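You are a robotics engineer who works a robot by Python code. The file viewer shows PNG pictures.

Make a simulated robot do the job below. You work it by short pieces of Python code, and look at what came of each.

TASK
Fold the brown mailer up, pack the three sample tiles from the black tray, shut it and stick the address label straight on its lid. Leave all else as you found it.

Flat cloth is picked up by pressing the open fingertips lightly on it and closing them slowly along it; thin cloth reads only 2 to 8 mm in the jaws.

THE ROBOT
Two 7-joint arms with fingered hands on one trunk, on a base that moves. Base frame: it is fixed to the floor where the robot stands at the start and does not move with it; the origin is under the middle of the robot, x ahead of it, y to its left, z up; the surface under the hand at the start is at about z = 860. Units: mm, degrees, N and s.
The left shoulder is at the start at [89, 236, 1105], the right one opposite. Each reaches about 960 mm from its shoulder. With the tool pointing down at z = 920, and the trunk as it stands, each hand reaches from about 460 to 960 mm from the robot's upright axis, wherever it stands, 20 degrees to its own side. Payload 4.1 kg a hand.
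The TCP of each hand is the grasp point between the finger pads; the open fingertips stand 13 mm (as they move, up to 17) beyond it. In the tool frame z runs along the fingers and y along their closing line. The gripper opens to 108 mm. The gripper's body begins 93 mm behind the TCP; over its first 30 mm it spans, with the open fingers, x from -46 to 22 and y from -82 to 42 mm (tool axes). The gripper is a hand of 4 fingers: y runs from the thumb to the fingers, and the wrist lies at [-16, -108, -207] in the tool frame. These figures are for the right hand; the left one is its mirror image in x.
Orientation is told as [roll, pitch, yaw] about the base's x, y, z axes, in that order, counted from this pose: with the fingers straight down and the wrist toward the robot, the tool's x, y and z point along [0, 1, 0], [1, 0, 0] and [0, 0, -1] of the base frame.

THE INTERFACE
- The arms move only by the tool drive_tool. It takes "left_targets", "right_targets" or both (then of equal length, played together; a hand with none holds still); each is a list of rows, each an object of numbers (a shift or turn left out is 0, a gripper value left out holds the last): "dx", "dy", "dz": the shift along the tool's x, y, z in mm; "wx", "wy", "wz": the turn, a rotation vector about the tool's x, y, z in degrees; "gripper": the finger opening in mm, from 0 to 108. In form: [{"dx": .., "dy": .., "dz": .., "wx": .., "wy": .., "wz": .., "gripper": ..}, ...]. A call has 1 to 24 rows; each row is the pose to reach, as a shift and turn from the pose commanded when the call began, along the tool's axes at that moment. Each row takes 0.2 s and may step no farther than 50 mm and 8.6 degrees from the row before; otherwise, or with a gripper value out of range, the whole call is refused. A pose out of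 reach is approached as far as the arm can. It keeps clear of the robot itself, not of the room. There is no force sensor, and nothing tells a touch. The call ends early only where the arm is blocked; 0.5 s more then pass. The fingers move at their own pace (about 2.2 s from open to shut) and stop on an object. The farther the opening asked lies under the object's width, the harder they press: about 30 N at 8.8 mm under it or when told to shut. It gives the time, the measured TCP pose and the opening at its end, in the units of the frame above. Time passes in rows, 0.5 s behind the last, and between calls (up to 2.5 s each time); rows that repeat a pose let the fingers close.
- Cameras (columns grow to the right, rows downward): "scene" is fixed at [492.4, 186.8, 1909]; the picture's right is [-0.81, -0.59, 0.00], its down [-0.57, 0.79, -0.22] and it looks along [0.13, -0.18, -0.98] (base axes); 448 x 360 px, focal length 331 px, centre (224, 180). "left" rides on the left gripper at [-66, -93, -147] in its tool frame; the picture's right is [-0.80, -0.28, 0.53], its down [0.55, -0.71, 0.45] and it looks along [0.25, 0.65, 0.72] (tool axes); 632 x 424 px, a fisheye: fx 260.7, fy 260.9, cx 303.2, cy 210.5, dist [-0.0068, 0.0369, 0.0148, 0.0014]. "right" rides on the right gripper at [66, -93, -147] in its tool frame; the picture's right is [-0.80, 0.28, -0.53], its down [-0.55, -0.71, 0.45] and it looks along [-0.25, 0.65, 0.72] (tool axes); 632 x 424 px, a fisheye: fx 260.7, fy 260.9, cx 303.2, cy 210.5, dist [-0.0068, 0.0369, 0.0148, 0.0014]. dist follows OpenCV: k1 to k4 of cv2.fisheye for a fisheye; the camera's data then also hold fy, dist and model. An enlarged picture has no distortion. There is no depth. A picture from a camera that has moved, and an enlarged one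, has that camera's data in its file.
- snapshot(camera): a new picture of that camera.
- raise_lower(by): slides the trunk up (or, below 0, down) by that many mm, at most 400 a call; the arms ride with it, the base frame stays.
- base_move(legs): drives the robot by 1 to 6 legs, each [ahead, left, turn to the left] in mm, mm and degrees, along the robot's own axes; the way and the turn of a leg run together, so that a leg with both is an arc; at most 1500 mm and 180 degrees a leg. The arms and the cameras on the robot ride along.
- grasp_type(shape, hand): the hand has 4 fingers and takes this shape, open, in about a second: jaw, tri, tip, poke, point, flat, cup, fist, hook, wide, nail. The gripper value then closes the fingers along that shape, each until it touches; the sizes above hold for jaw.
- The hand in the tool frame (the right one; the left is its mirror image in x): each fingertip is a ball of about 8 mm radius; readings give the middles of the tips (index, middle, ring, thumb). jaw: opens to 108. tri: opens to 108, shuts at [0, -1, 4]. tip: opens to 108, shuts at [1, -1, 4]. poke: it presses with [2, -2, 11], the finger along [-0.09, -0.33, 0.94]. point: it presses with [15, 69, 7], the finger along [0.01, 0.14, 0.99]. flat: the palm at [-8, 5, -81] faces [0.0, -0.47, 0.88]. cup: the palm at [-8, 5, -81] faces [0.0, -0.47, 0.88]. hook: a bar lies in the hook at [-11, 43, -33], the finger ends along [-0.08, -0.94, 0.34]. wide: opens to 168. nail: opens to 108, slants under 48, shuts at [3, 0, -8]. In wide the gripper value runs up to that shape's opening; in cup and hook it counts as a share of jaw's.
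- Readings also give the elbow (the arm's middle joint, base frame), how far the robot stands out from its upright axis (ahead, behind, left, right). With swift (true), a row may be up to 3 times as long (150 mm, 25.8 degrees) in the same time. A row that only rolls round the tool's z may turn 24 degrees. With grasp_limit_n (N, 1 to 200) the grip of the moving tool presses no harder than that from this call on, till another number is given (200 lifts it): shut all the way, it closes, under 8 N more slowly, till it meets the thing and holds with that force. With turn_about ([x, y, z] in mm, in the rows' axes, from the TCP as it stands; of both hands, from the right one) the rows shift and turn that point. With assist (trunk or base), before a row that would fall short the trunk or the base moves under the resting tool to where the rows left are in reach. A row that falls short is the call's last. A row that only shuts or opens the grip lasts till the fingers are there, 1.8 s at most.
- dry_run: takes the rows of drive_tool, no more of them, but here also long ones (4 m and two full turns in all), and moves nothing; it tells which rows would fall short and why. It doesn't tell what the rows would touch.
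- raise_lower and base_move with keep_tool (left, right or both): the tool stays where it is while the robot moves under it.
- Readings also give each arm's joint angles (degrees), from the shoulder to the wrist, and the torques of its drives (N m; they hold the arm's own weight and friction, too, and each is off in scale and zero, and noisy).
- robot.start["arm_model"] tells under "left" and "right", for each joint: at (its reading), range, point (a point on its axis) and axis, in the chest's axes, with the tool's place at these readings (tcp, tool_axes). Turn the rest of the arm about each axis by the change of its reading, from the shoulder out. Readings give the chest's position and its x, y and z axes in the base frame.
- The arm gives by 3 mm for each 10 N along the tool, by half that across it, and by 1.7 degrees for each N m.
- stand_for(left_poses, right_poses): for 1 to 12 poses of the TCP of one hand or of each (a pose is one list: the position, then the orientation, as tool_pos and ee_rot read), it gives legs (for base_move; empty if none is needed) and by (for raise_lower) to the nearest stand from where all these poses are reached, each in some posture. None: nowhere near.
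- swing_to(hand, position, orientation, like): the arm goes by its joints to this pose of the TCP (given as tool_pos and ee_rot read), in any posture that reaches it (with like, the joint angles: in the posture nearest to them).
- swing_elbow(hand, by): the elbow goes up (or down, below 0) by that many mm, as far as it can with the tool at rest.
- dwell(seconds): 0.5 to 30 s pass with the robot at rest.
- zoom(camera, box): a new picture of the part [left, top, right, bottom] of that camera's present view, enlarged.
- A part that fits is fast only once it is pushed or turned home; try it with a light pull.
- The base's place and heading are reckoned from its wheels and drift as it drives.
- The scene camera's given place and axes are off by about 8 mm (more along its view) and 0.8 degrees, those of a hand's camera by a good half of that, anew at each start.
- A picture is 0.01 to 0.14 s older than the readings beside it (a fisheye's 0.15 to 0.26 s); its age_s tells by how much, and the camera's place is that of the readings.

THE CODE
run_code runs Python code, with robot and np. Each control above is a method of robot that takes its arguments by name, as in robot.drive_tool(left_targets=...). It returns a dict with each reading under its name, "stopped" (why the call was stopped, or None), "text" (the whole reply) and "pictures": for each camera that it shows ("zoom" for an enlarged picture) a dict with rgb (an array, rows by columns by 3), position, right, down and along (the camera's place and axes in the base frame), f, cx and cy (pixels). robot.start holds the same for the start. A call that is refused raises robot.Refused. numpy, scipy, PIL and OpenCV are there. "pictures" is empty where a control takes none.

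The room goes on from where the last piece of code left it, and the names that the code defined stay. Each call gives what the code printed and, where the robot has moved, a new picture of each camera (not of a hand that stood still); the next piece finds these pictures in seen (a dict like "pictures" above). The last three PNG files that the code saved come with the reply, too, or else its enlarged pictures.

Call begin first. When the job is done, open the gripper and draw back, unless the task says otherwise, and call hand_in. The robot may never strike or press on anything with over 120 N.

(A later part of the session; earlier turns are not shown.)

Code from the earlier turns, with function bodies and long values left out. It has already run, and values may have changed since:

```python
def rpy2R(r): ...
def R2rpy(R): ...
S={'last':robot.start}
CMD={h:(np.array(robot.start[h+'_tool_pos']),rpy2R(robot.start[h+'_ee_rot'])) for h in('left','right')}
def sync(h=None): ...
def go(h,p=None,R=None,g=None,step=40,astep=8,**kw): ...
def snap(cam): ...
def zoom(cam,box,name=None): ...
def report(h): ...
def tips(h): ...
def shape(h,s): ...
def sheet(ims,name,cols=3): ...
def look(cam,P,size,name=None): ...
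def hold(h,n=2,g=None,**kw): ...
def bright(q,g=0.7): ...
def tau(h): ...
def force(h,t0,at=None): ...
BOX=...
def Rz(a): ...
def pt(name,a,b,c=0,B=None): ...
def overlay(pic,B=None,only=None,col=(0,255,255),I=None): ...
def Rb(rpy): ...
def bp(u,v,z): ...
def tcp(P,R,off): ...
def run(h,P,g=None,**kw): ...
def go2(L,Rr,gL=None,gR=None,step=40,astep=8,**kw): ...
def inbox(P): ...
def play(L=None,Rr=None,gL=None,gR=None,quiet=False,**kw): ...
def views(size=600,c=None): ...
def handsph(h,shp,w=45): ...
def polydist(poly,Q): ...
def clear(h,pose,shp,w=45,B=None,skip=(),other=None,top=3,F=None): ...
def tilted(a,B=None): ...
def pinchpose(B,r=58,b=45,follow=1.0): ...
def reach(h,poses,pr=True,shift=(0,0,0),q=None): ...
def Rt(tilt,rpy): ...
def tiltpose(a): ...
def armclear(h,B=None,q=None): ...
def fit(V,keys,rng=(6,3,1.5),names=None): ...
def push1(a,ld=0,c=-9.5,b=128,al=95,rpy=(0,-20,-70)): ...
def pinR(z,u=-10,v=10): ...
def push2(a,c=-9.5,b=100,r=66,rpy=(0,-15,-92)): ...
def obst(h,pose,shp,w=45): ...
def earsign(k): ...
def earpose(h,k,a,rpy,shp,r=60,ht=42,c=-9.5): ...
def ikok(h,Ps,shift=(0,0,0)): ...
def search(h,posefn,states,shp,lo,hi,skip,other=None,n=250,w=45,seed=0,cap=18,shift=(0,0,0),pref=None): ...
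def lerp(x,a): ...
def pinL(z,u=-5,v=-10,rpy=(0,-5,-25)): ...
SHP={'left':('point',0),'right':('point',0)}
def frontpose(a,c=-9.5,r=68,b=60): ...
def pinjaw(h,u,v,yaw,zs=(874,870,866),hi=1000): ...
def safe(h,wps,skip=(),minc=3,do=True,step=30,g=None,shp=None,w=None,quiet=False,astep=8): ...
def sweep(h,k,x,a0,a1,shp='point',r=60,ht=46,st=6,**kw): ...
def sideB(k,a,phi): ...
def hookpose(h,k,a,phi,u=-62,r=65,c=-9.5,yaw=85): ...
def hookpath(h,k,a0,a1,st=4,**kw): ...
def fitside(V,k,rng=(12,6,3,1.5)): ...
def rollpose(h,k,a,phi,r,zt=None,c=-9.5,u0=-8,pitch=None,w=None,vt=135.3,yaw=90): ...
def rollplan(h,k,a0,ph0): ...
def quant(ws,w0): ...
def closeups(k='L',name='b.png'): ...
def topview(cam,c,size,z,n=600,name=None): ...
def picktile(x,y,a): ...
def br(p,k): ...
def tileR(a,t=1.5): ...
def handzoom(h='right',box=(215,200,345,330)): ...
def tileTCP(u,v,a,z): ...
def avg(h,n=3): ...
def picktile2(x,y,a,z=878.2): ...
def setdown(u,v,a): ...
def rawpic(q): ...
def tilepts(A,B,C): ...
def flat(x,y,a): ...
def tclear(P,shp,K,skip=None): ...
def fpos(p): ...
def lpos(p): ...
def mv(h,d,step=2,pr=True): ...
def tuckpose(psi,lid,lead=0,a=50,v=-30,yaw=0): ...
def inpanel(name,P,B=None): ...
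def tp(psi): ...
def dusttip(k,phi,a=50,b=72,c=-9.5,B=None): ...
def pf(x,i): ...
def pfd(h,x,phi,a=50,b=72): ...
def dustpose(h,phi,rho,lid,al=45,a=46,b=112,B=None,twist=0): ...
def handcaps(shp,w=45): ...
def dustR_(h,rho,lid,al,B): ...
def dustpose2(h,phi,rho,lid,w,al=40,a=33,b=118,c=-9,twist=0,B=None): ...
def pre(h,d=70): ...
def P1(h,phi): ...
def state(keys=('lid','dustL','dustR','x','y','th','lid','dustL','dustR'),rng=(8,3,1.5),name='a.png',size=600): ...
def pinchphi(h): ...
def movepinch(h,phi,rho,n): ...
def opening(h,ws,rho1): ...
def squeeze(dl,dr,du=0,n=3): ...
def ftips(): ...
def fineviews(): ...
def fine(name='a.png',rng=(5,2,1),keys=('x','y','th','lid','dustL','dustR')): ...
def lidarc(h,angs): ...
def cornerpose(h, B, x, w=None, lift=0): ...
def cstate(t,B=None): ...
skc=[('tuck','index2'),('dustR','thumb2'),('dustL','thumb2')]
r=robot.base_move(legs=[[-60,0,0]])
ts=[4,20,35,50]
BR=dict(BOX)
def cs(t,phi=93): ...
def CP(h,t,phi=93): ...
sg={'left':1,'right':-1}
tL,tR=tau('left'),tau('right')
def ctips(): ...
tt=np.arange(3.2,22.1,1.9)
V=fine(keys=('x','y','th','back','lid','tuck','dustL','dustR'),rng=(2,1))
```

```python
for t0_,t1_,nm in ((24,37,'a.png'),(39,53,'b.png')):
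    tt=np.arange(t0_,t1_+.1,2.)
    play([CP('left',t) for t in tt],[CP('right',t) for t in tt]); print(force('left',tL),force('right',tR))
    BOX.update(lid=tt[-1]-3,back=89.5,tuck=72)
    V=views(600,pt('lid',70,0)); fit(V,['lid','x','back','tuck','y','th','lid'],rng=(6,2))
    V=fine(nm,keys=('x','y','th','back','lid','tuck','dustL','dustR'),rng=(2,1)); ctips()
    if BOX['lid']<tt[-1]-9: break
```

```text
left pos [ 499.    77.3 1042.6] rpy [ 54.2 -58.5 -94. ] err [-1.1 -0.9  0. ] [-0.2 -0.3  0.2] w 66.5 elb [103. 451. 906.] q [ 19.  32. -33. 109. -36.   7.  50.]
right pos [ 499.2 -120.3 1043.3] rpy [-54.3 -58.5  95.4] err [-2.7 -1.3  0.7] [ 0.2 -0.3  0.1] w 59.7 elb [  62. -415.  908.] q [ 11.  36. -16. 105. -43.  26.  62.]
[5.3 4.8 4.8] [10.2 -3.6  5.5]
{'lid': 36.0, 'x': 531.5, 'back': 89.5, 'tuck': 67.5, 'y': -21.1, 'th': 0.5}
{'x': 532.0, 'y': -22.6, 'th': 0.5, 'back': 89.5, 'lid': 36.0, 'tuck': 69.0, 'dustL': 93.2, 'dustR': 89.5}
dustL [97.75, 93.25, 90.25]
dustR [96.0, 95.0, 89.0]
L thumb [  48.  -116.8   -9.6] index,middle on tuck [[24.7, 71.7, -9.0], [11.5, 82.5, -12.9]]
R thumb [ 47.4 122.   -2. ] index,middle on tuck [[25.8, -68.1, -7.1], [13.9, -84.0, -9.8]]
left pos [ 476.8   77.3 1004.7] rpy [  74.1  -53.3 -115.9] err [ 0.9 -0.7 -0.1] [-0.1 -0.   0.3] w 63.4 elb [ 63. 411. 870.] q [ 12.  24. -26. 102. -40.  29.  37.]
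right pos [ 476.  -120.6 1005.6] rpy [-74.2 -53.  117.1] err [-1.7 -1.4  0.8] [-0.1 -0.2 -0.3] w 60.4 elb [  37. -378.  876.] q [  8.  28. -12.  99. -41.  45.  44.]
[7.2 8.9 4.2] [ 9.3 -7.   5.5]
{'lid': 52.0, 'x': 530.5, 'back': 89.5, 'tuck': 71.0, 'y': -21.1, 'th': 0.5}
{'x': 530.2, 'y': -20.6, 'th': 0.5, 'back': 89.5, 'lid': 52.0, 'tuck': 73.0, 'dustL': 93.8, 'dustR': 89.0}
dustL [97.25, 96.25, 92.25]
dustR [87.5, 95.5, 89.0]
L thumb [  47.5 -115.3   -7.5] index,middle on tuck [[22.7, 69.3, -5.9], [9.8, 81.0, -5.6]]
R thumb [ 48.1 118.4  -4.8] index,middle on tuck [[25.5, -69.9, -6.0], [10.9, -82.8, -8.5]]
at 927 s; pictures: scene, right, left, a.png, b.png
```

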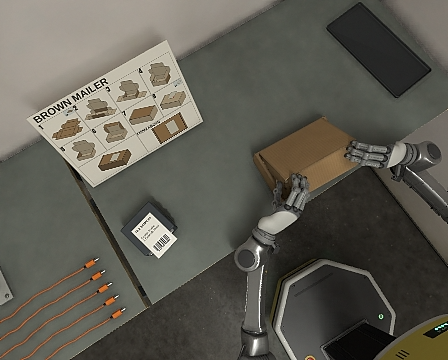

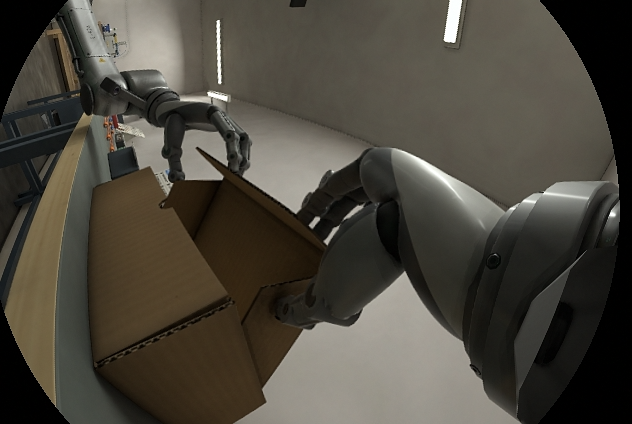

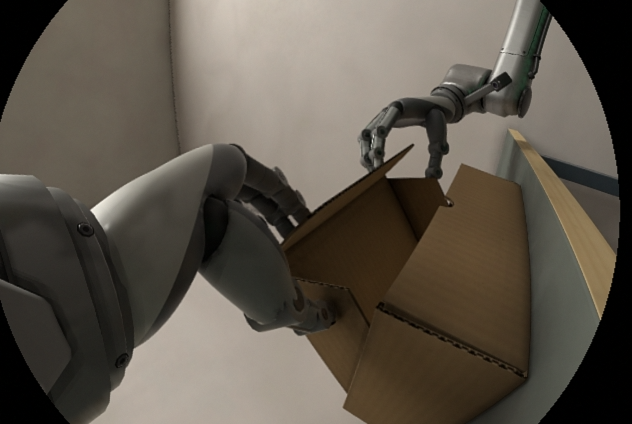

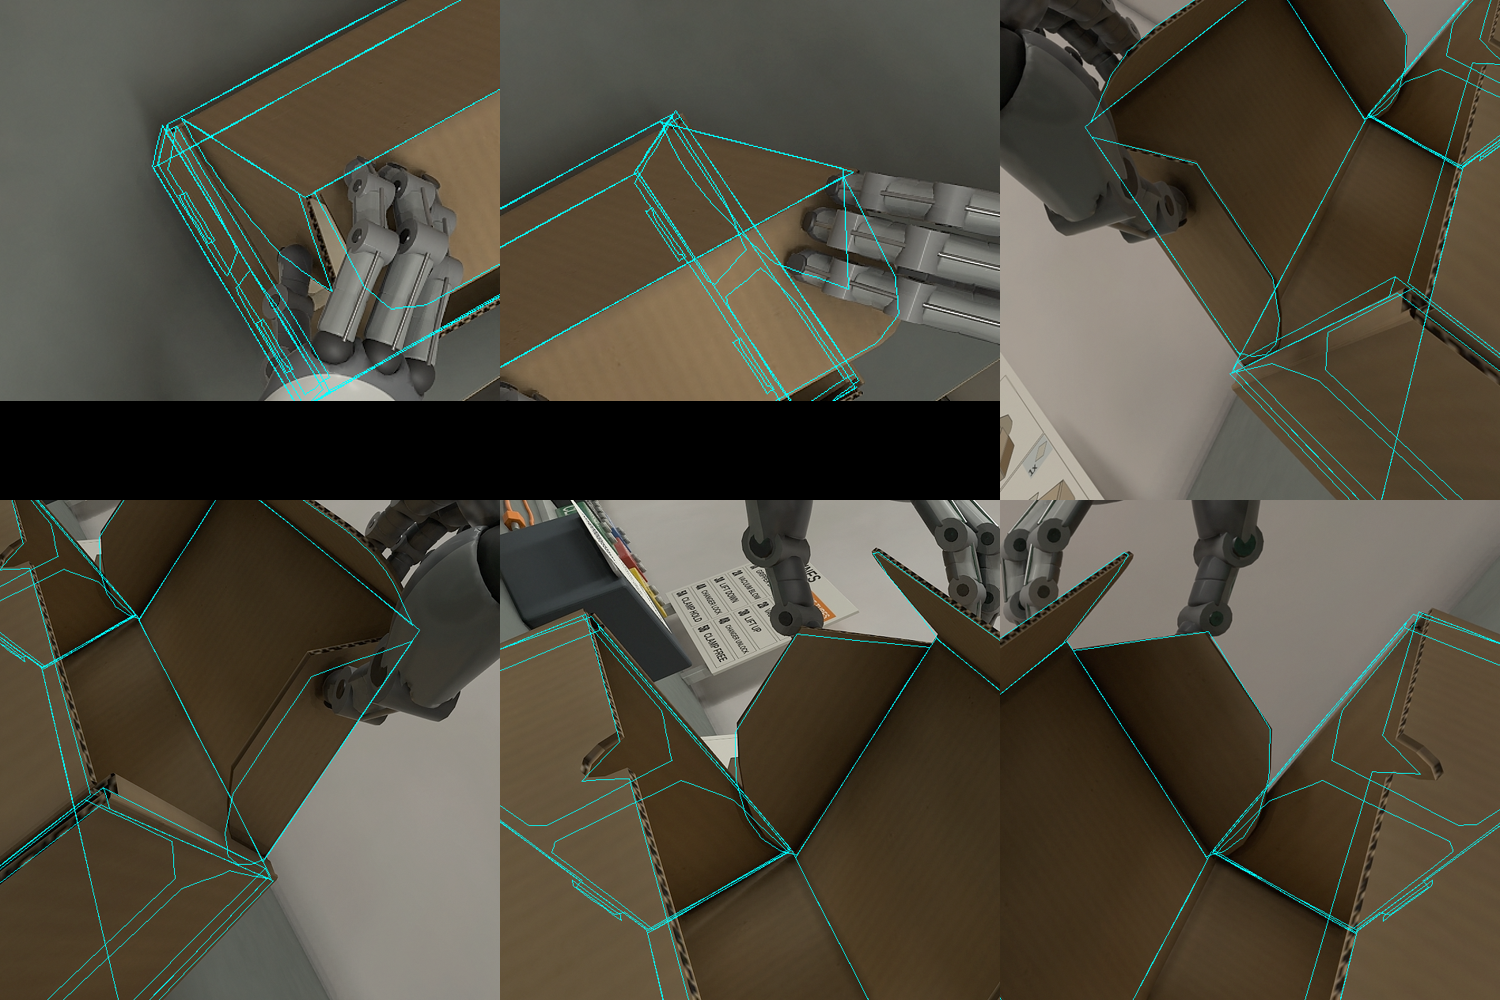

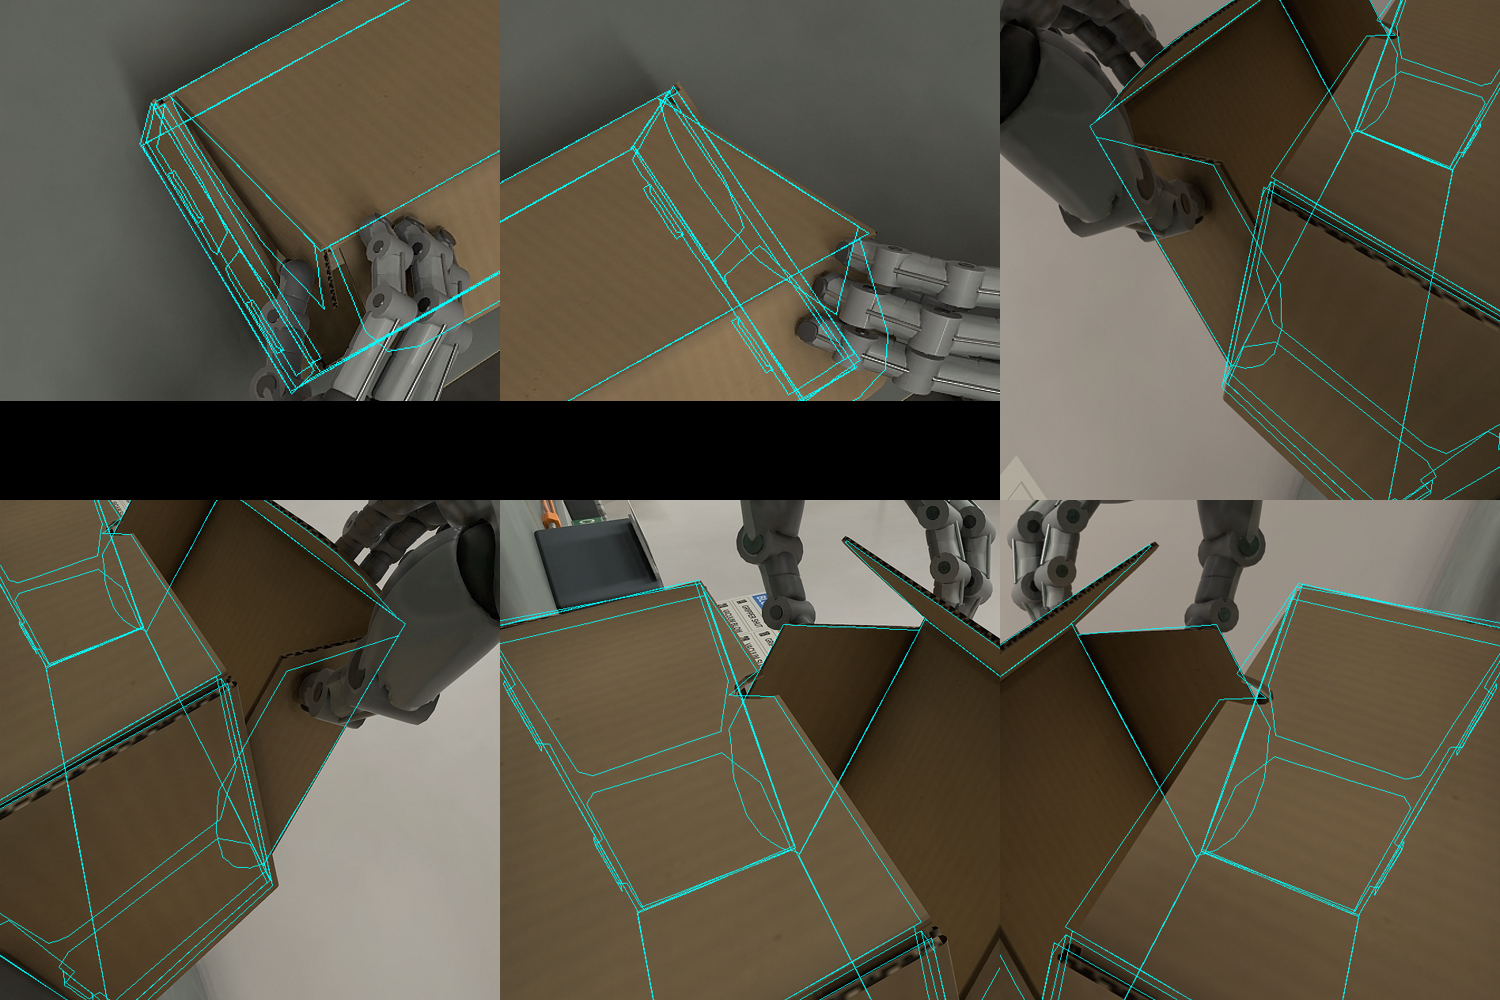

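```python
offs=np.linspace(3,10,4); tt=np.linspace(52,47,4)
play(*[[(CP(h,t)[0]+[0,sg[h]*o,0],CP(h,t)[1]) for t,o in zip(tt,offs)] for h in('left','right')]); print(force('left',tL),force('right',tR))
BOX.update(lid=47,tuck=68,dustL=88.5,dustR=88.5)
V=views(600,pt('lid',70,0)); fit(V,['lid','x','back','tuck','y','th','lid'],rng=(4,2,1)); ctips()
sheet([overlay(v) for v in V],'a.png',cols=3)
def straddle(B,a=42,b=125,v=0,w=None,cT=-8,cF=-8,yaw=0):
    T=pt('tuck',a,v,cT,B); I=pt('lid',b,v,cF,B); d=I-T; L=np.linalg.norm(d); y=d/L; x=Rz(B['th'])[:,1]; R=np.c_[x,y,np.cross(x,y)]
    w=L-16.5 if w is None else w
    return (T-R@np.array([1-8*w/108,-8.5-w/2,3]),R),w
sks=[('tuck','thumb2'),('lid','index2'),('lid','middle2'),('lid','ring2')]
Lb=(tcp(bp(82.7+8.5,22,915),Rb([-10,0,-80]),[-9,28,4]),Rb([-10,0,-80]))
for t,ps in ((46,62),(55,80),(60,102),(68,101),(75,98)):
    B=BOX|dict(lid=t,tuck=ps,back=89.5); P,w=straddle(B); print(t,ps,P[0],R2rpy(P[1]),round(w),clear('right',P,'jaw',w,B=B,skip=sks,other=(Lb,'jaw',40)),clear('right',P,'jaw',w,B=B,skip=sks,other=(CMD['left'],'jaw',66),top=1),pt('tuck',72,0,0,B)); reach('right',[P],q=[45,45,-50,120,0,-80,80])
print(clear('left',Lb,'jaw',40,top=4)); reach('left',[Lb],q=[56,43,-49,102,88,-69,-29])
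```

```text
left pos [ 483.7   86.7 1019.5] rpy [  66.5  -55.6 -109.1] err [ 0.5 -1.3  0.5] [-0.  -0.  -0.2] w 65.0 elb [ 75. 431. 881.] q [ 14.  28. -28. 105. -39.  23.  44.]
right pos [ 484.8 -129.4 1018.4] rpy [-66.8 -55.7 110.2] err [-0.2 -0.3 -0.6] [ 0.2 -0.2  0. ] w 60.3 elb [  44. -396.  890.] q [  8.  31. -12. 101. -41.  40.  51.]
[8.3 4.6 4.3] [10.2 -2.7  4.4]
{'lid': 47.2, 'x': 532.0, 'back': 89.5, 'tuck': 63.8, 'y': -23.6, 'th': 0.9}
L thumb [  46.1 -117.3  -16.3] index,middle on tuck [[21.4, 82.2, -5.8], [8.8, 92.8, -10.8]]
R thumb [ 47.5 119.4  -9.8] index,middle on tuck [[25.6, -76.7, -3.9], [11.0, -88.1, -9.1]]
46 62 [ 495.4  -20.9 1043.8] [ 0.  10.3  0.9] 57 [(11.9, 'lid', 'middle1'), (14.2, 'tuck', 'thumb1'), (81.8, 'dustR', 'ring2')] [(11.9, 'lid', 'middle1')] [ 432.3  -25.2 1030.8]
    right ok [  63.   32.  -45.  116.   50. -111.   74.] margin 4 j6 elb [ 320. -319. 1102.]
55 80 [ 483.1  -21.5 1017.9] [ 0.  -8.8  0.9] 52 [(12.1, 'lid', 'middle1'), (14.1, 'tuck', 'thumb1'), (61.2, 'front', 'thumb2')] [(12.1, 'lid', 'middle1')] [433.6 -25.2 982.9]
    right ok [  55.   33.  -54.  127.   23. -106.   76.] margin 9 j6 elb [ 290. -338. 1051.]
60 102 [ 482.5  -22.1 1000.7] [  0.  -26.4   0.9] 44 [(12.2, 'lid', 'middle1'), (14.1, 'tuck', 'thumb1'), (37.4, 'front', 'thumb2')] [(12.2, 'lid', 'middle1')] [454.6 -24.8 953.4]
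    right ok [ 47.  34. -63. 129.  -4. -99.  77.] margin 15 j4 elb [ 257. -351. 1009.]
68 101 [475.1 -22.2 981.9] [  0.  -33.8   0.9] 45 [(12.2, 'lid', 'index1'), (14.1, 'tuck', 'thumb1'), (15.9, 'front', 'thumb2')] [(12.2, 'lid', 'index1')] [453.1 -24.8 931.3]
    right ok [ 42.  34. -67. 127. -18. -95.  79.] margin 17 j4 elb [ 234. -357.  984.]
75 98 [470.2 -22.2 965. ] [  0.  -39.1   0.9] 46 [(0.5, 'front', 'thumb2'), (12.2, 'lid', 'middle1'), (14.1, 'tuck', 'thumb1')] [(0.5, 'front', 'thumb2')] [451.8 -24.9 912.1]
    right ok [ 39.  33. -69. 125. -28. -91.  81.] margin 19 j4 elb [ 213. -361.  965.]
[(-0.3, 'back', 'index2'), (0.4, 'lid', 'thumb1'), (15.8, 'dustL', 'thumb1'), (20.6, 'inL', 'thumb1')]
    left ok [ 73.  19. -50.  50.  95. -73. -40.] margin 42 j6 elb [ 344.  287. 1133.]
at 929 s; pictures: scene, right, left, a.png
```

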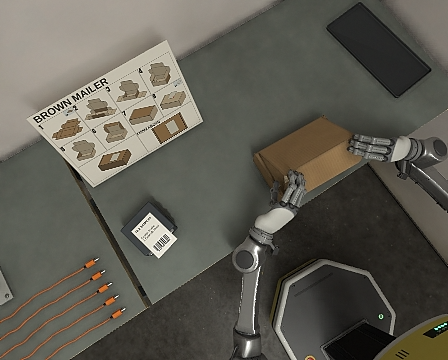

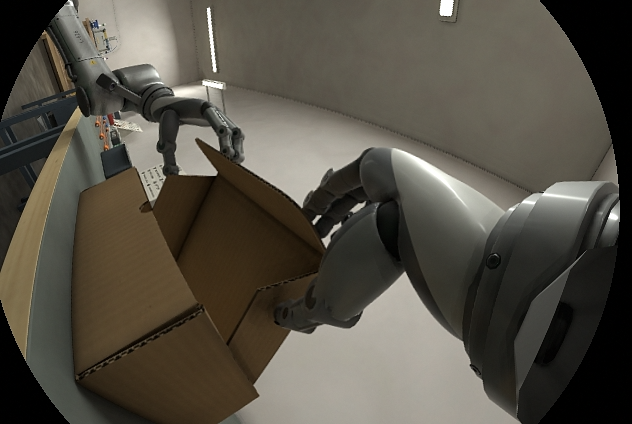

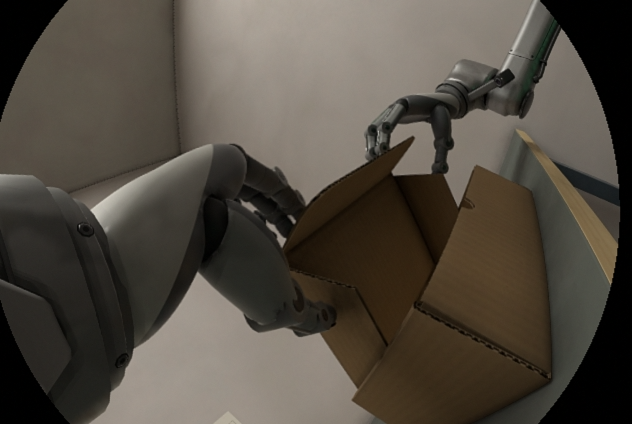

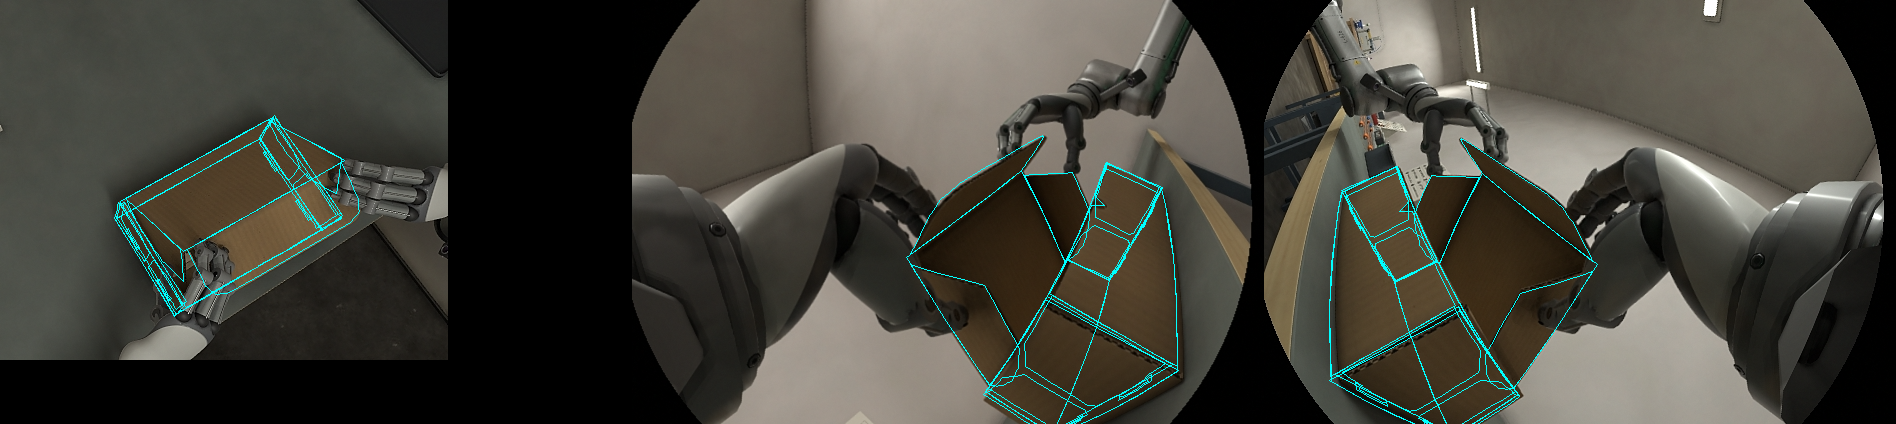

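```python
p,R=CMD['right']; go('right',p+[-8,-6,14],step=4,quiet=True)
B=BOX|dict(lid=46,tuck=62); P,w=straddle(B,w=66); Rs=Rb([0,0,0]); ps=P[0]
safe('right',[(p+[-10,-50,50],R),([500,-190,1120],CP('right',15)[1]),([500,-150,1130],rpy2R([0,-20,20])),(ps+[0,0,50],Rs)],step=25,skip=(('tuck',''),))
V=views(600,pt('lid',70,0)); fit(V,['lid','x','back','tuck','y','th','lid'],rng=(4,2,1))
sheet([overlay(v) for v in V],'a.png',cols=3)
```

```text
path right clear ((22.3, 'dustR', 'thumb2'), 1) of 40 block 423 ik margin 9 elbow 564
right pos [ 500.5  -21.4 1091.6] rpy [-0.2 -0.3  0.8] err [ 0.7 -1.2 -1.4] [-0.2 -0.3 -0.1] w 66.7 elb [ 302. -365. 1349.] q [ 99.  53. -89. 125.  62. -77.  99.]
{'lid': 47.5, 'x': 532.0, 'back': 89.5, 'tuck': 64.2, 'y': -22.3, 'th': 1.3}
at 936 s; pictures: scene, right, a.png
```

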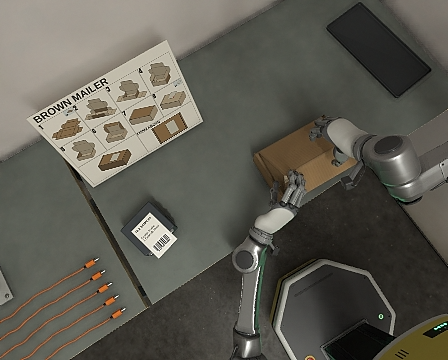

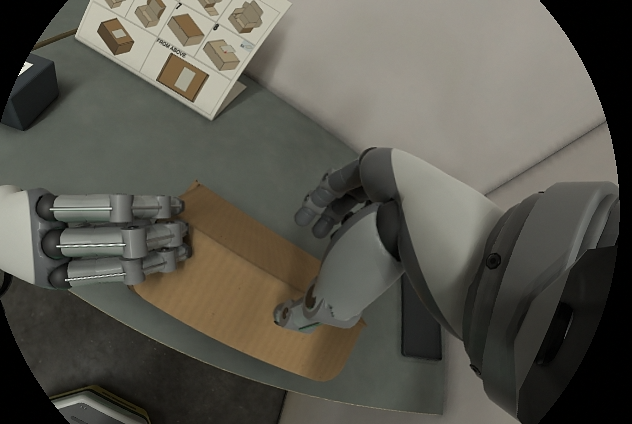

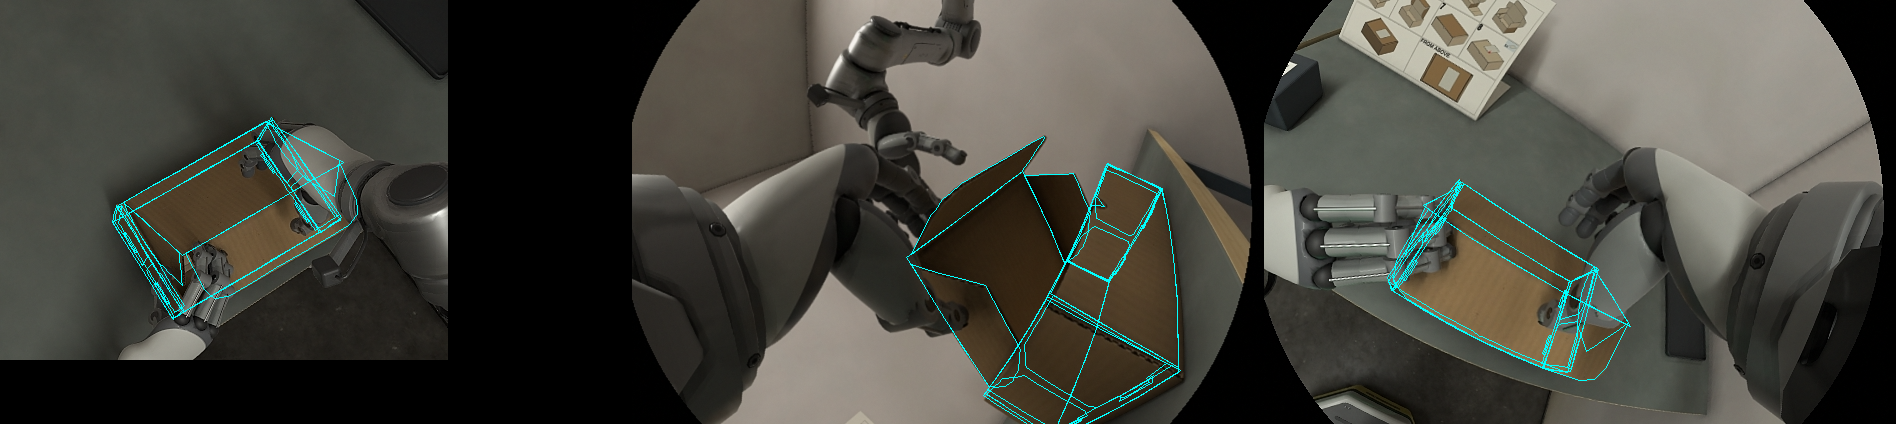

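```python
from scipy.optimize import brentq
def SP(B,w=52,a=42,v=0,cT=-8,cF=-8):
    b=brentq(lambda b:straddle(B,a,b,v,cT=cT,cF=cF)[1]-w,60,158); return straddle(B,a,b,v,cT=cT,cF=cF)[0],b
BR=dict(BOX)
for t,ps in ((48,64),(55,80),(60,102),(68,101)): P,b=SP(BR|dict(lid=t,tuck=ps)); print(t,ps,P[0],R2rpy(P[1]),round(b))
reach('right',[SP(BR|dict(lid=t,tuck=ps))[0] for t,ps in ((48,64),(55,80),(60,102),(68,101))])
hold('right',2,52,quiet=True); SHP['right']=('jaw',52); tR=tau('right')
P,b=SP(BR|dict(lid=47.5,tuck=64))
go('right',P[0]+[0,0,10],P[1],step=12,quiet=True); go('right',P[0],step=3,quiet=True); P,b=SP(BR|dict(lid=50,tuck=64)); go('right',*P,step=2)
def stips(): T=tips('right'); print('fingers on lid',inpanel('lid',T[:3]).round(1).tolist(),'thumb on tuck',inpanel('tuck',T[3]).round(1),S['last']['right_width'])
BOX.update(lid=49,tuck=64)
V=views(600,pt('lid',70,0)); fit(V,['lid','x','back','tuck','y','th','lid'],rng=(4,2,1)); stips()
sheet([overlay(v) for v in V],'a.png',cols=3)
```

```text
48 64 [ 489.7  -20.4 1040.8] [-0.   4.4  1.3] 131
55 80 [ 482.9  -20.6 1017.9] [ 0.  -9.   1.3] 125
60 102 [488.5 -20.5 997.5] [  0.  -17.3   1.3] 112
68 101 [481.1 -20.6 979.7] [  0.  -25.3   1.3] 113
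    right ok [ 95.  51. -91. 123.  61. -74.  99.] margin 21 j4 elb [ 312. -365. 1319.]
    right ok [ 91.  50. -96. 130.  38. -80. 111.] margin 14 j4 elb [ 316. -370. 1289.]
    right ok [  87.   48. -101.  131.   23.  -84.  116.] margin 13 j4 elb [ 321. -367. 1259.]
    right ok [  83.   46. -105.  131.   10.  -90.  120.] margin 13 j4 elb [ 325. -361. 1228.]
right pos [ 487.5  -19.3 1036.6] rpy [-0.3  2.3  1.3] err [1.2 1.3 0.2] [-0.3 -0.1 -0. ] w 51.6 elb [ 312. -370. 1318.] q [ 95.  51. -91. 126.  57. -76. 102.]
{'lid': 50.8, 'x': 533.0, 'back': 89.5, 'tuck': 62.5, 'y': -23.3, 'th': 1.3}
fingers on lid [[130.5, 14.4, -9.3], [129.7, -5.2, -8.9], [131.7, -22.0, -12.6]] thumb on tuck [[39.5  2.5 -9. ]] 51.6
at 941 s; pictures: scene, right, a.png
```

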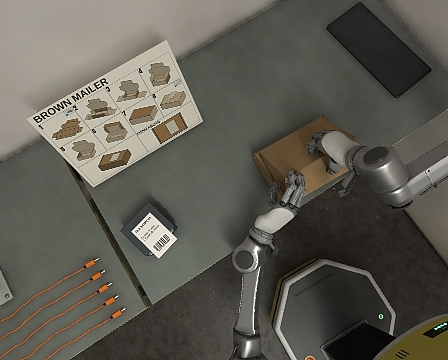

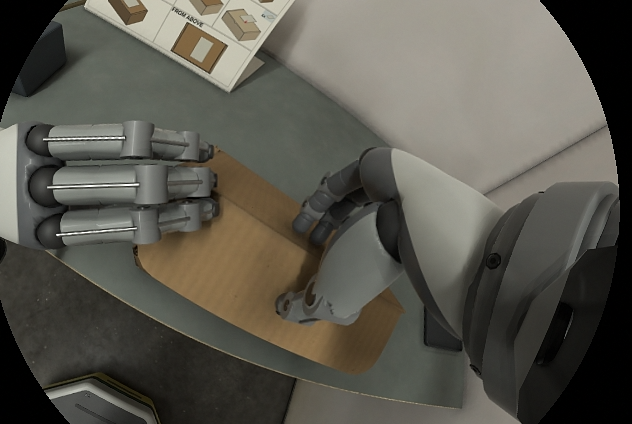

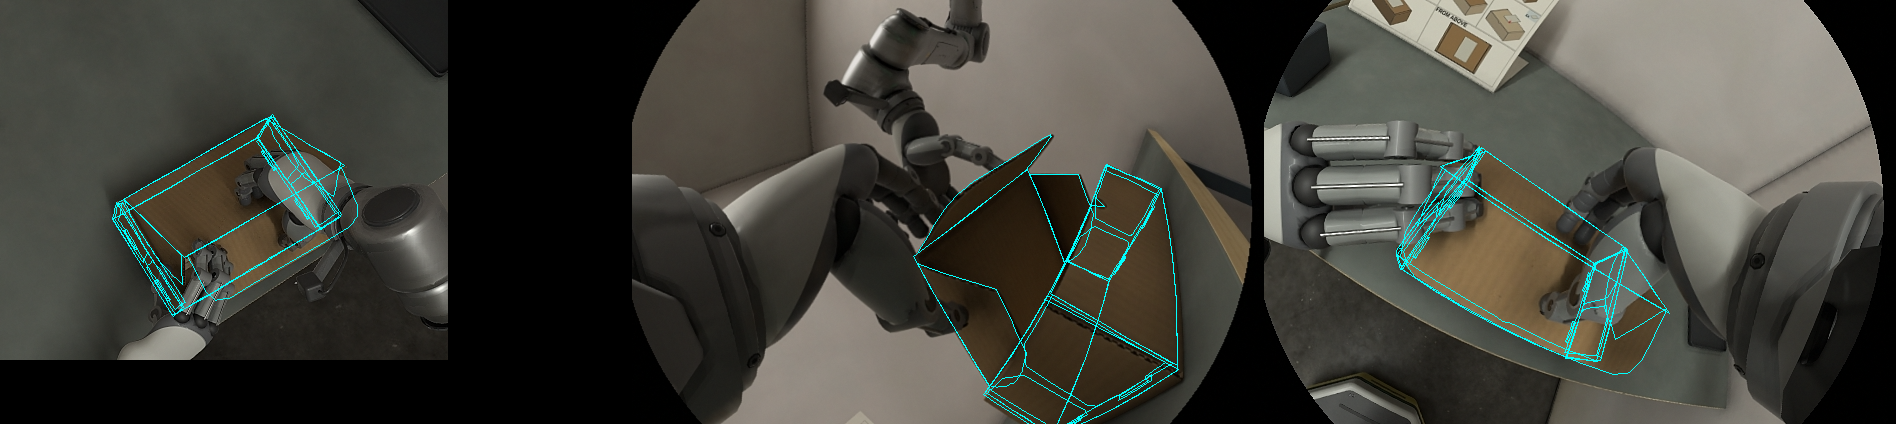

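```python
p,R=CMD['left']; go('left',p+[-8,8,14],step=4,quiet=True); hold('left',1,quiet=True)
def backstop(d=0,z=918,vi=-18,rpy=(-15,-8,-83)):
    R=Rb(list(rpy)); return (tcp(bp(82.7+8.3+d,vi,z),R,[-9,28,4]),R)
for rpy in ((-15,-8,-83),(-15,0,-83),(-18,-10,-80),(-20,-5,-78)):
    Lb=backstop(rpy=rpy); print(rpy,clear('left',Lb,'jaw',40,top=3,other=(CMD['right'],'jaw',52)),inbox(Lb[0]+Lb[1]@np.array([2,-29,3.]))); reach('left',[Lb],q=[56,43,-49,102,88,-69,-29])
```

```text
(-15, -8, -83) [(-0.5, 'back', 'index2'), (5.1, 'lid', 'index1'), (38.6, 'base', 'thumb2')] [ 95.   39.1 908.2]
    left NO [ 79.   6. -31.  20.  91. -80. -59.] margin 18 j4 elb [ 344.  199. 1157.]
(-15, 0, -83) [(-0.5, 'back', 'index2'), (5.7, 'lid', 'thumb1'), (44.0, 'table', 'ring2')] [ 94.9  39.9 916.1]
    left NO [ 79.   6. -40.  26.  90. -81. -51.] margin 24 j4 elb [ 339.  158. 1190.]
(-18, -10, -80) [(-0.5, 'back', 'index2'), (4.6, 'lid', 'thumb1'), (35.4, 'base', 'thumb2')] [ 91.9  38.7 905.7]
    left NO [ 77.   6. -28.  22.  90. -80. -57.] margin 20 j4 elb [ 344.  199. 1156.]
(-20, -5, -78) [(-1.7, 'back', 'thumb2'), (2.6, 'lid', 'thumb1'), (39.3, 'base', 'thumb2')] [ 89.7  39.5 910.2]
    left NO [ 76.   7. -33.  27.  90. -80. -48.] margin 25 j4 elb [ 343.  181. 1174.]
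at 943 s; pictures: scene, left
```

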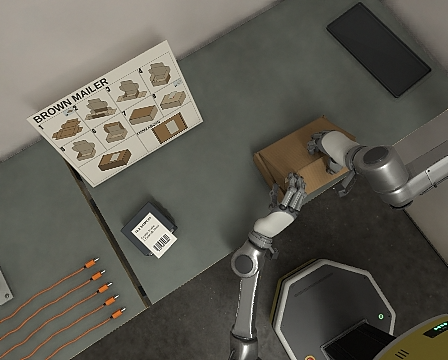

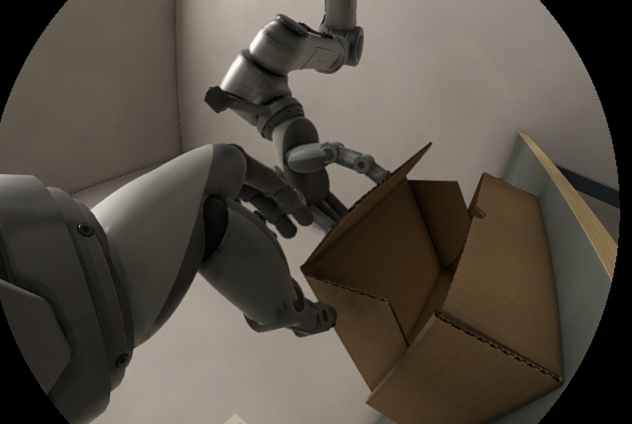

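```python
for sh in (30,45,60):
    print(sh); reach('left',[backstop(rpy=(-16,-8,-80),vi=-12,d=12)],q=[56,43,-49,102,88,-69,-29],shift=(sh,0,0)); reach('right',[SP(BR|dict(lid=t,tuck=ps))[0] for t,ps in ((55,80),(60,102),(72,100))],shift=(sh,0,0))
```

```text
30
    left ok [ 71.  17. -46.  48. 101. -72. -42.] margin 40 j2 elb [ 371.  280. 1119.]
    right ok [ 91.  51. -97. 136.  37. -83. 114.] margin 8 j4 elb [ 345. -371. 1290.]
    right ok [  87.   48. -102.  136.   22.  -88.  119.] margin 8 j4 elb [ 352. -366. 1259.]
    right ok [  82.   43. -110.  135.    2.  -99.  124.] margin 9 j4 elb [ 359. -351. 1212.]
45
    left ok [ 68.  20. -47.  57. 100. -71. -38.] margin 43 j2 elb [ 381.  302. 1106.]
    right ok [ 91.  50. -97. 138.  37. -85. 116.] margin 6 j4 elb [ 361. -370. 1291.]
    right ok [  87.   48. -103.  138.   22.  -90.  120.] margin 6 j4 elb [ 368. -364. 1260.]
    right ok [  82.   43. -111.  137.    2. -101.  126.] margin 7 j4 elb [ 376. -346. 1211.]
60
    left ok [ 66.  22. -47.  63.  99. -70. -34.] margin 45 j2 elb [ 391.  320. 1097.]
    right ok [ 91.  50. -98. 140.  37. -87. 118.] margin 4 j4 elb [ 376. -369. 1291.]
    right ok [  88.   47. -103.  140.   22.  -93.  122.] margin 4 j4 elb [ 384. -361. 1260.]
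    right ok [  82.   42. -113.  139.    2. -104.  127.] margin 5 j4 elb [ 393. -341. 1210.]
at 943 s; pictures: none, as the robot has not moved
```

```python
p,R=CMD['left']
safe('left',[(p+[0,60,40],R),([500,200,1110],CP('left',15)[1]),([540,200,1100],rpy2R([-10,-20,-50]))],step=25,skip=(('tuck',''),))
r=robot.base_move(legs=[[35,0,0]],keep_tool='both'); S['last']=r; print(r['stopped']); report('right'); sync('left'); sync('right')
hold('left',2,40,quiet=True); SHP['left']=('jaw',40)
rp=(-16,-8,-80); Lb=backstop(rpy=rp,vi=-12,d=10)
safe('left',[([630,90,1020],Lb[1]),(Lb[0]+[0,0,50],Lb[1]),Lb],step=25)
V=views(600,pt('lid',70,0)); fit(V,['x','y','th','lid','back','tuck','x','lid'],rng=(4,2,1)); stips(); print(inbox(tips('left')))
sheet([overlay(v) for v in V],'a.png',cols=3)
```

```text
path left clear ((28.8, 'lid', 'index2'), 1) of 27 block 124 ik margin 23 elbow 613
left pos [ 541.7  199.6 1099.6] rpy [-10.1 -20.3 -50.2] err [ 1.7 -0.4 -0.4] [-0.3 -0.1 -0.2] w 65.5 elb [ 200.  549. 1360.] q [ 102.   74. -119.  104.    9.   18.   98.]
None
right pos [ 486.6  -18.9 1036.8] rpy [-0.3  2.3  1.2] err [0.3 1.6 0.4] [-0.3 -0.1 -0.1] w 51.9 elb [ 347. -372. 1316.] q [ 95.  52. -91. 132.  56. -79. 106.]
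path left clear ((9.3, 'back', 'index2'), 30) of 33 block 217 ik margin 19 elbow 542
left pos [639.   -3.2 917.9] rpy [-15.8  -8.2 -78.8] err [0.7 0.5 2.4] [-0.2 -0.2 -0.1] w 41.0 elb [ 391.  286. 1210.] q [  89.   23. -123.   44.    9.   56.   97.]
{'x': 532.5, 'y': -20.8, 'th': 1.6, 'lid': 50.5, 'back': 89.5, 'tuck': 61.5}
fingers on lid [[129.9, 11.7, -8.1], [129.8, -7.7, -7.5], [131.3, -24.7, -11.3]] thumb on tuck [[40.5  0.3 -6.9]] 52.0
[[102.4 -13.3 920.9]
 [119.1 -12.9 916.2]
 [137.  -10.1 914.4]
 [103.6  41.8 910.7]]
at 956 s; pictures: scene, left, a.png
```

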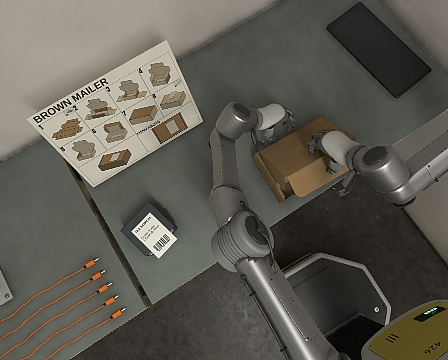

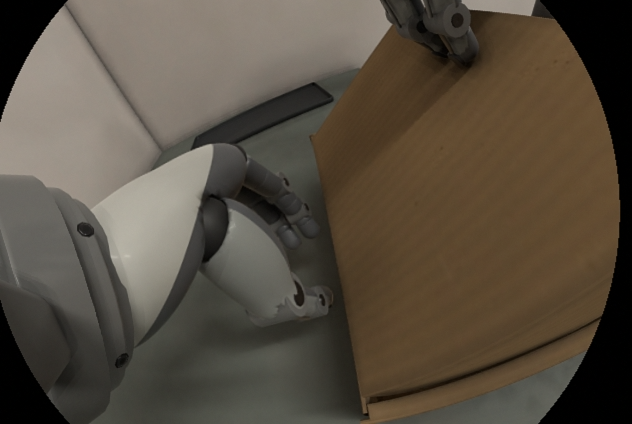

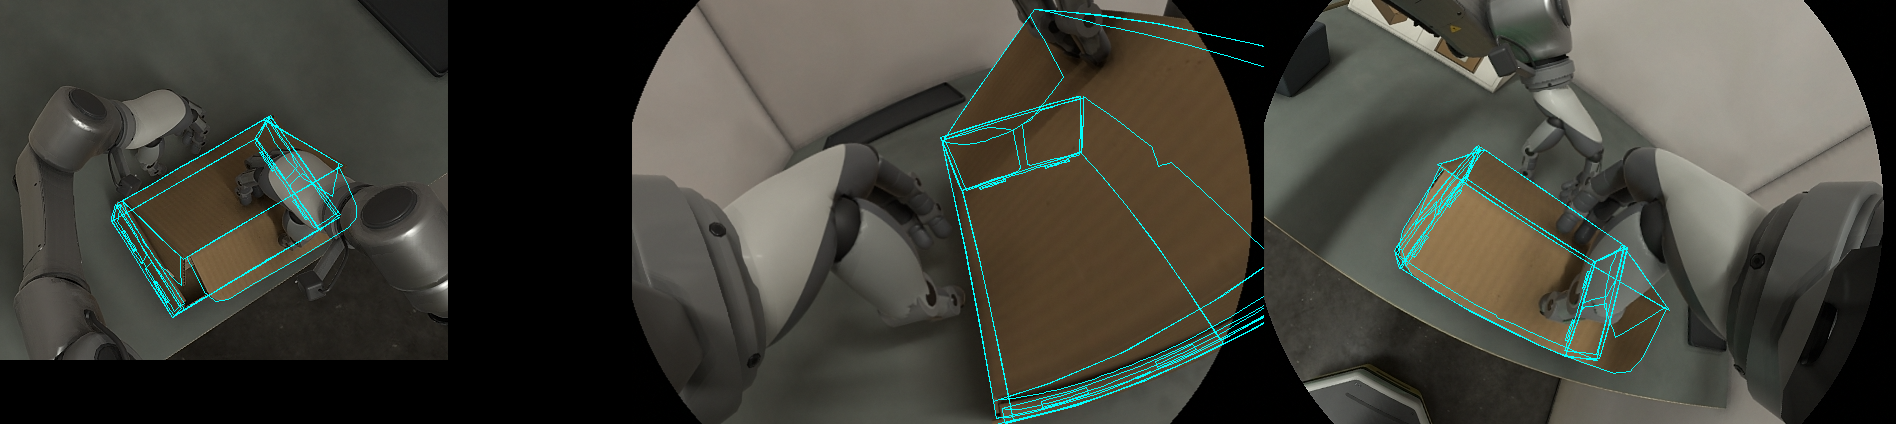

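```python
tL=tau('left'); go('left',CMD['left'][0]+Rz(BOX['th'])@[-12.5,0,0],step=3); print(force('left',tL),inbox(tips('left')))
BR=dict(BOX); e0=CMD['right'][0]-SP(BR|dict(lid=50.5,tuck=63))[0][0]; print(e0)
def SPs(a,b,n): return [SP(BR|dict(lid=a[0]+(b[0]-a[0])*k,tuck=a[1]+(b[1]-a[1])*k))[0] for k in np.arange(1,n+1)/n]
run('right',SPs((50.5,63),(58,90),8)); print(force('left',tL),force('right',tR))
BOX.update(lid=58,tuck=85)
def tviews():
    robot.dwell(seconds=0.5); return [look('scene',pt('lid',100,0),420),snap('left'),snap('right'),look('right',pt('tuck',60,60),200)]
def tstate(name='a.png',rng=(5,2,1)):
    V=tviews(); fit(V,['x','tuck','lid','th','y','front','x','tuck','lid'],rng=rng); stips(); print('tip',inbox(pt('tuck',72,0,-1)),'wall',inbox(pt('front',78,50,1)))
    sheet([overlay(v) for v in V[:3]]+[bright(V[3])],name,cols=2); return V
V=tstate()
```

```text
left pos [626.5  -3.5 916.6] rpy [-15.8  -8.2 -78.8] err [0.6 0.6 1.1] [-0.2 -0.2 -0.1] w 40.6 elb [ 393.  303. 1219.] q [  89.   25. -122.   49.    8.   52.   97.]
[ 1.6 -0.   0.6] [[ 89.8 -13.2 919.6]
 [106.5 -12.7 914.9]
 [124.4 -10.  913.1]
 [ 91.   41.9 909.4]]
[0.8 0.4 1.1]
right pos [ 483.4  -19.5 1006.9] rpy [  0.2 -14.    1.9] err [-0.6 -0.2  0.1] [0.2 0.4 0.3] w 52.5 elb [ 358. -369. 1265.] q [ 87.  49. -98. 138.  28. -89. 116.]
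[1.7 0.7 1.2] [3.9 2.8 1.4]
{'x': 531.5, 'tuck': 86.2, 'lid': 58.8, 'th': 1.7, 'y': -19.8, 'front': 87.2}
fingers on lid [[119.7, 11.2, -8.9], [119.3, -6.6, -8.5], [121.0, -25.2, -11.9]] thumb on tuck [[40.1 -0.9 -6.8]] 52.5
tip [-95.4   0.  966.6] wall [-84.5 -50.  940.5]
at 960 s; pictures: scene, right, left, a.png
```

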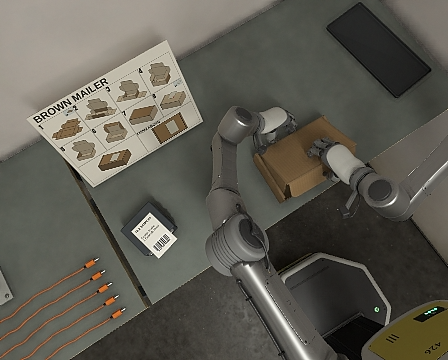

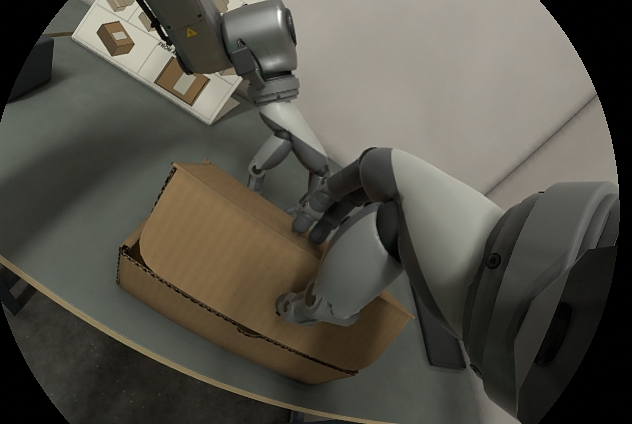

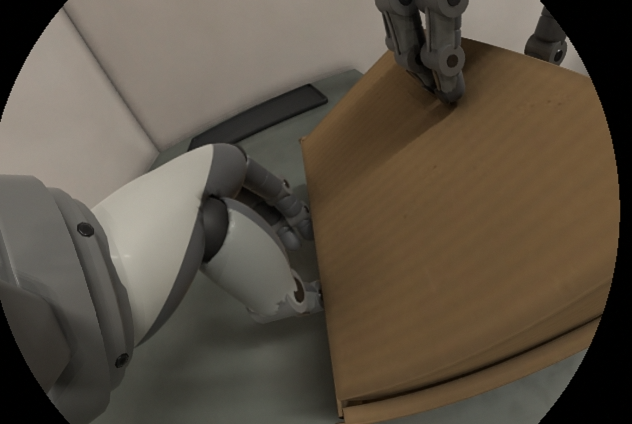

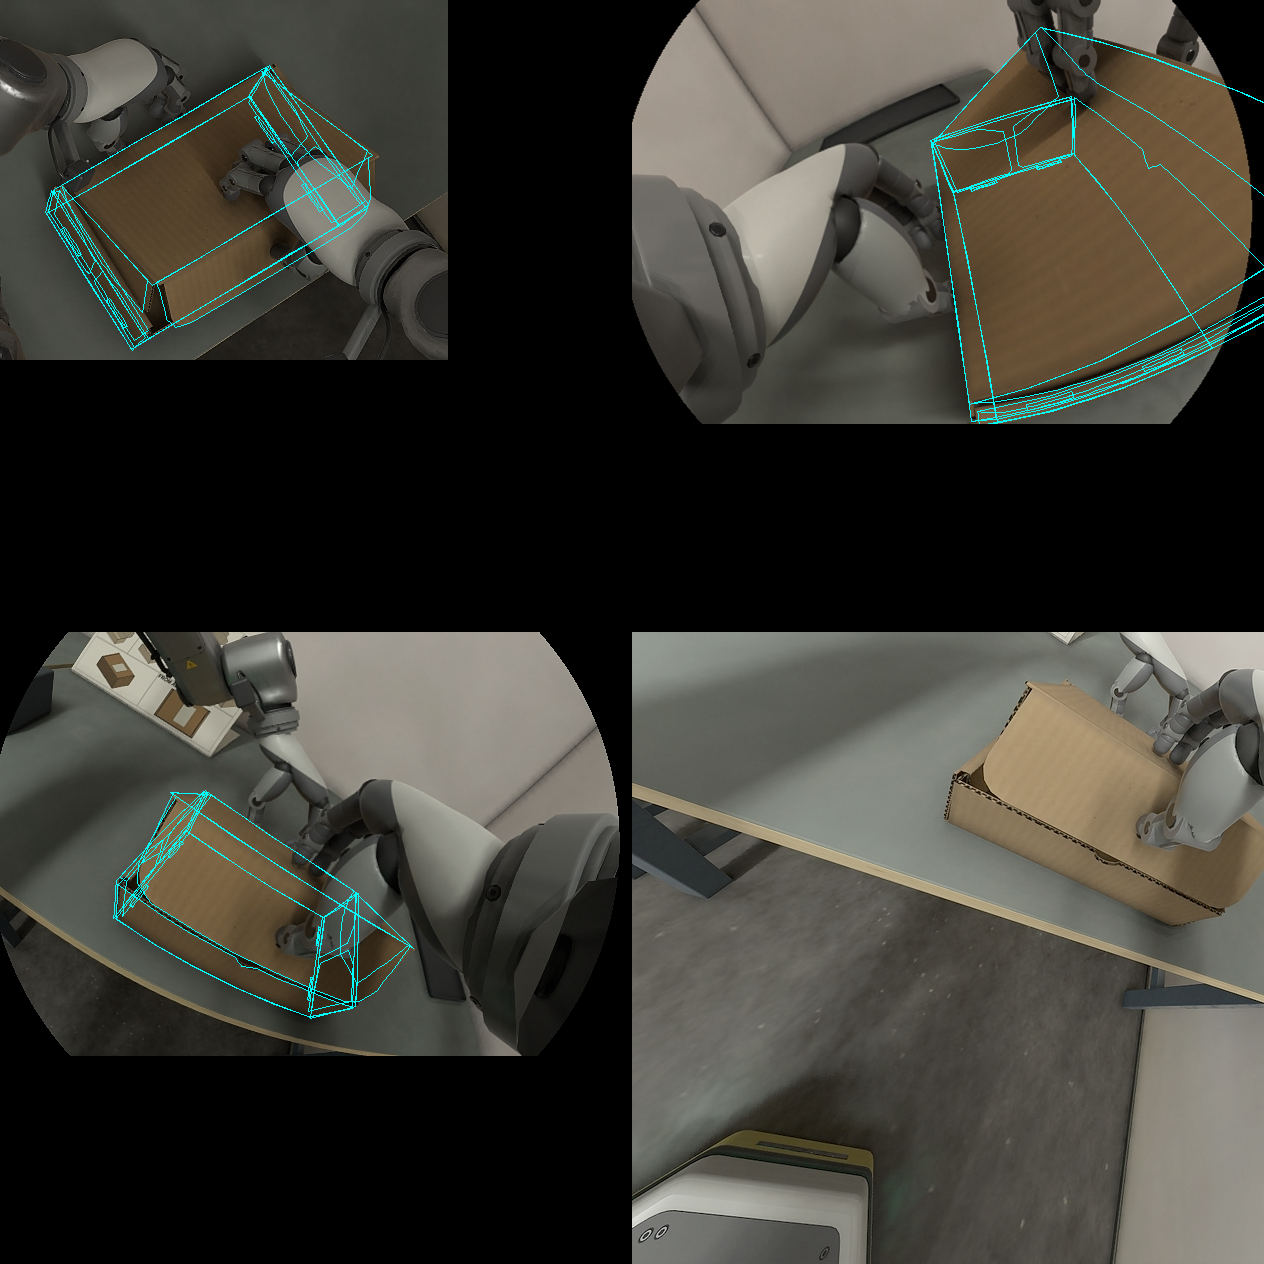

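```python
run('right',SPs((58,90),(61,106),6)); print(force('left',tL),force('right',tR))
BOX.update(lid=61.5,tuck=101)
def tviews():
    robot.dwell(seconds=0.5); return [look('scene',pt('lid',100,0),420),snap('left'),snap('right'),zoom('right',[100,200,280,380]),look('scene',pt('tuck',50,90),110)]
def tstate(name='a.png',rng=(5,2,1)):
    V=tviews(); fit(V,['x','tuck','lid','th','y','front','x','tuck','lid'],rng=rng); stips(); print('tip',inbox(pt('tuck',72,0,-1)),'wall',inbox(pt('front',78,50,1)))
    sheet([bright(V[3]),overlay(V[3]),bright(V[4]),overlay(V[4])],name,cols=2); return V
V=tstate()
```

```text
right pos [490.3 -19.5 995. ] rpy [  0.2 -17.7   1.8] err [-0.4 -0.4  1.1] [0.2 0.4 0.2] w 52.3 elb [ 357. -367. 1250.] q [  84.   47. -101.  136.   20.  -90.  118.]
[4.3 1.3 1.3] [ 6.2  4.3 -1.6]
{'x': 532.8, 'tuck': 101.2, 'lid': 61.5, 'th': 1.9, 'y': -22.6, 'front': 87.2}
fingers on lid [[109.7, 13.7, -8.7], [109.4, -4.1, -8.2], [111.2, -22.7, -11.6]] thumb on tuck [[38.9  2.  -6. ]] 52.3
tip [-79.6  -0.  949.8] wall [-84.5 -50.  940.5]
at 962 s; pictures: scene, right, a.png
```

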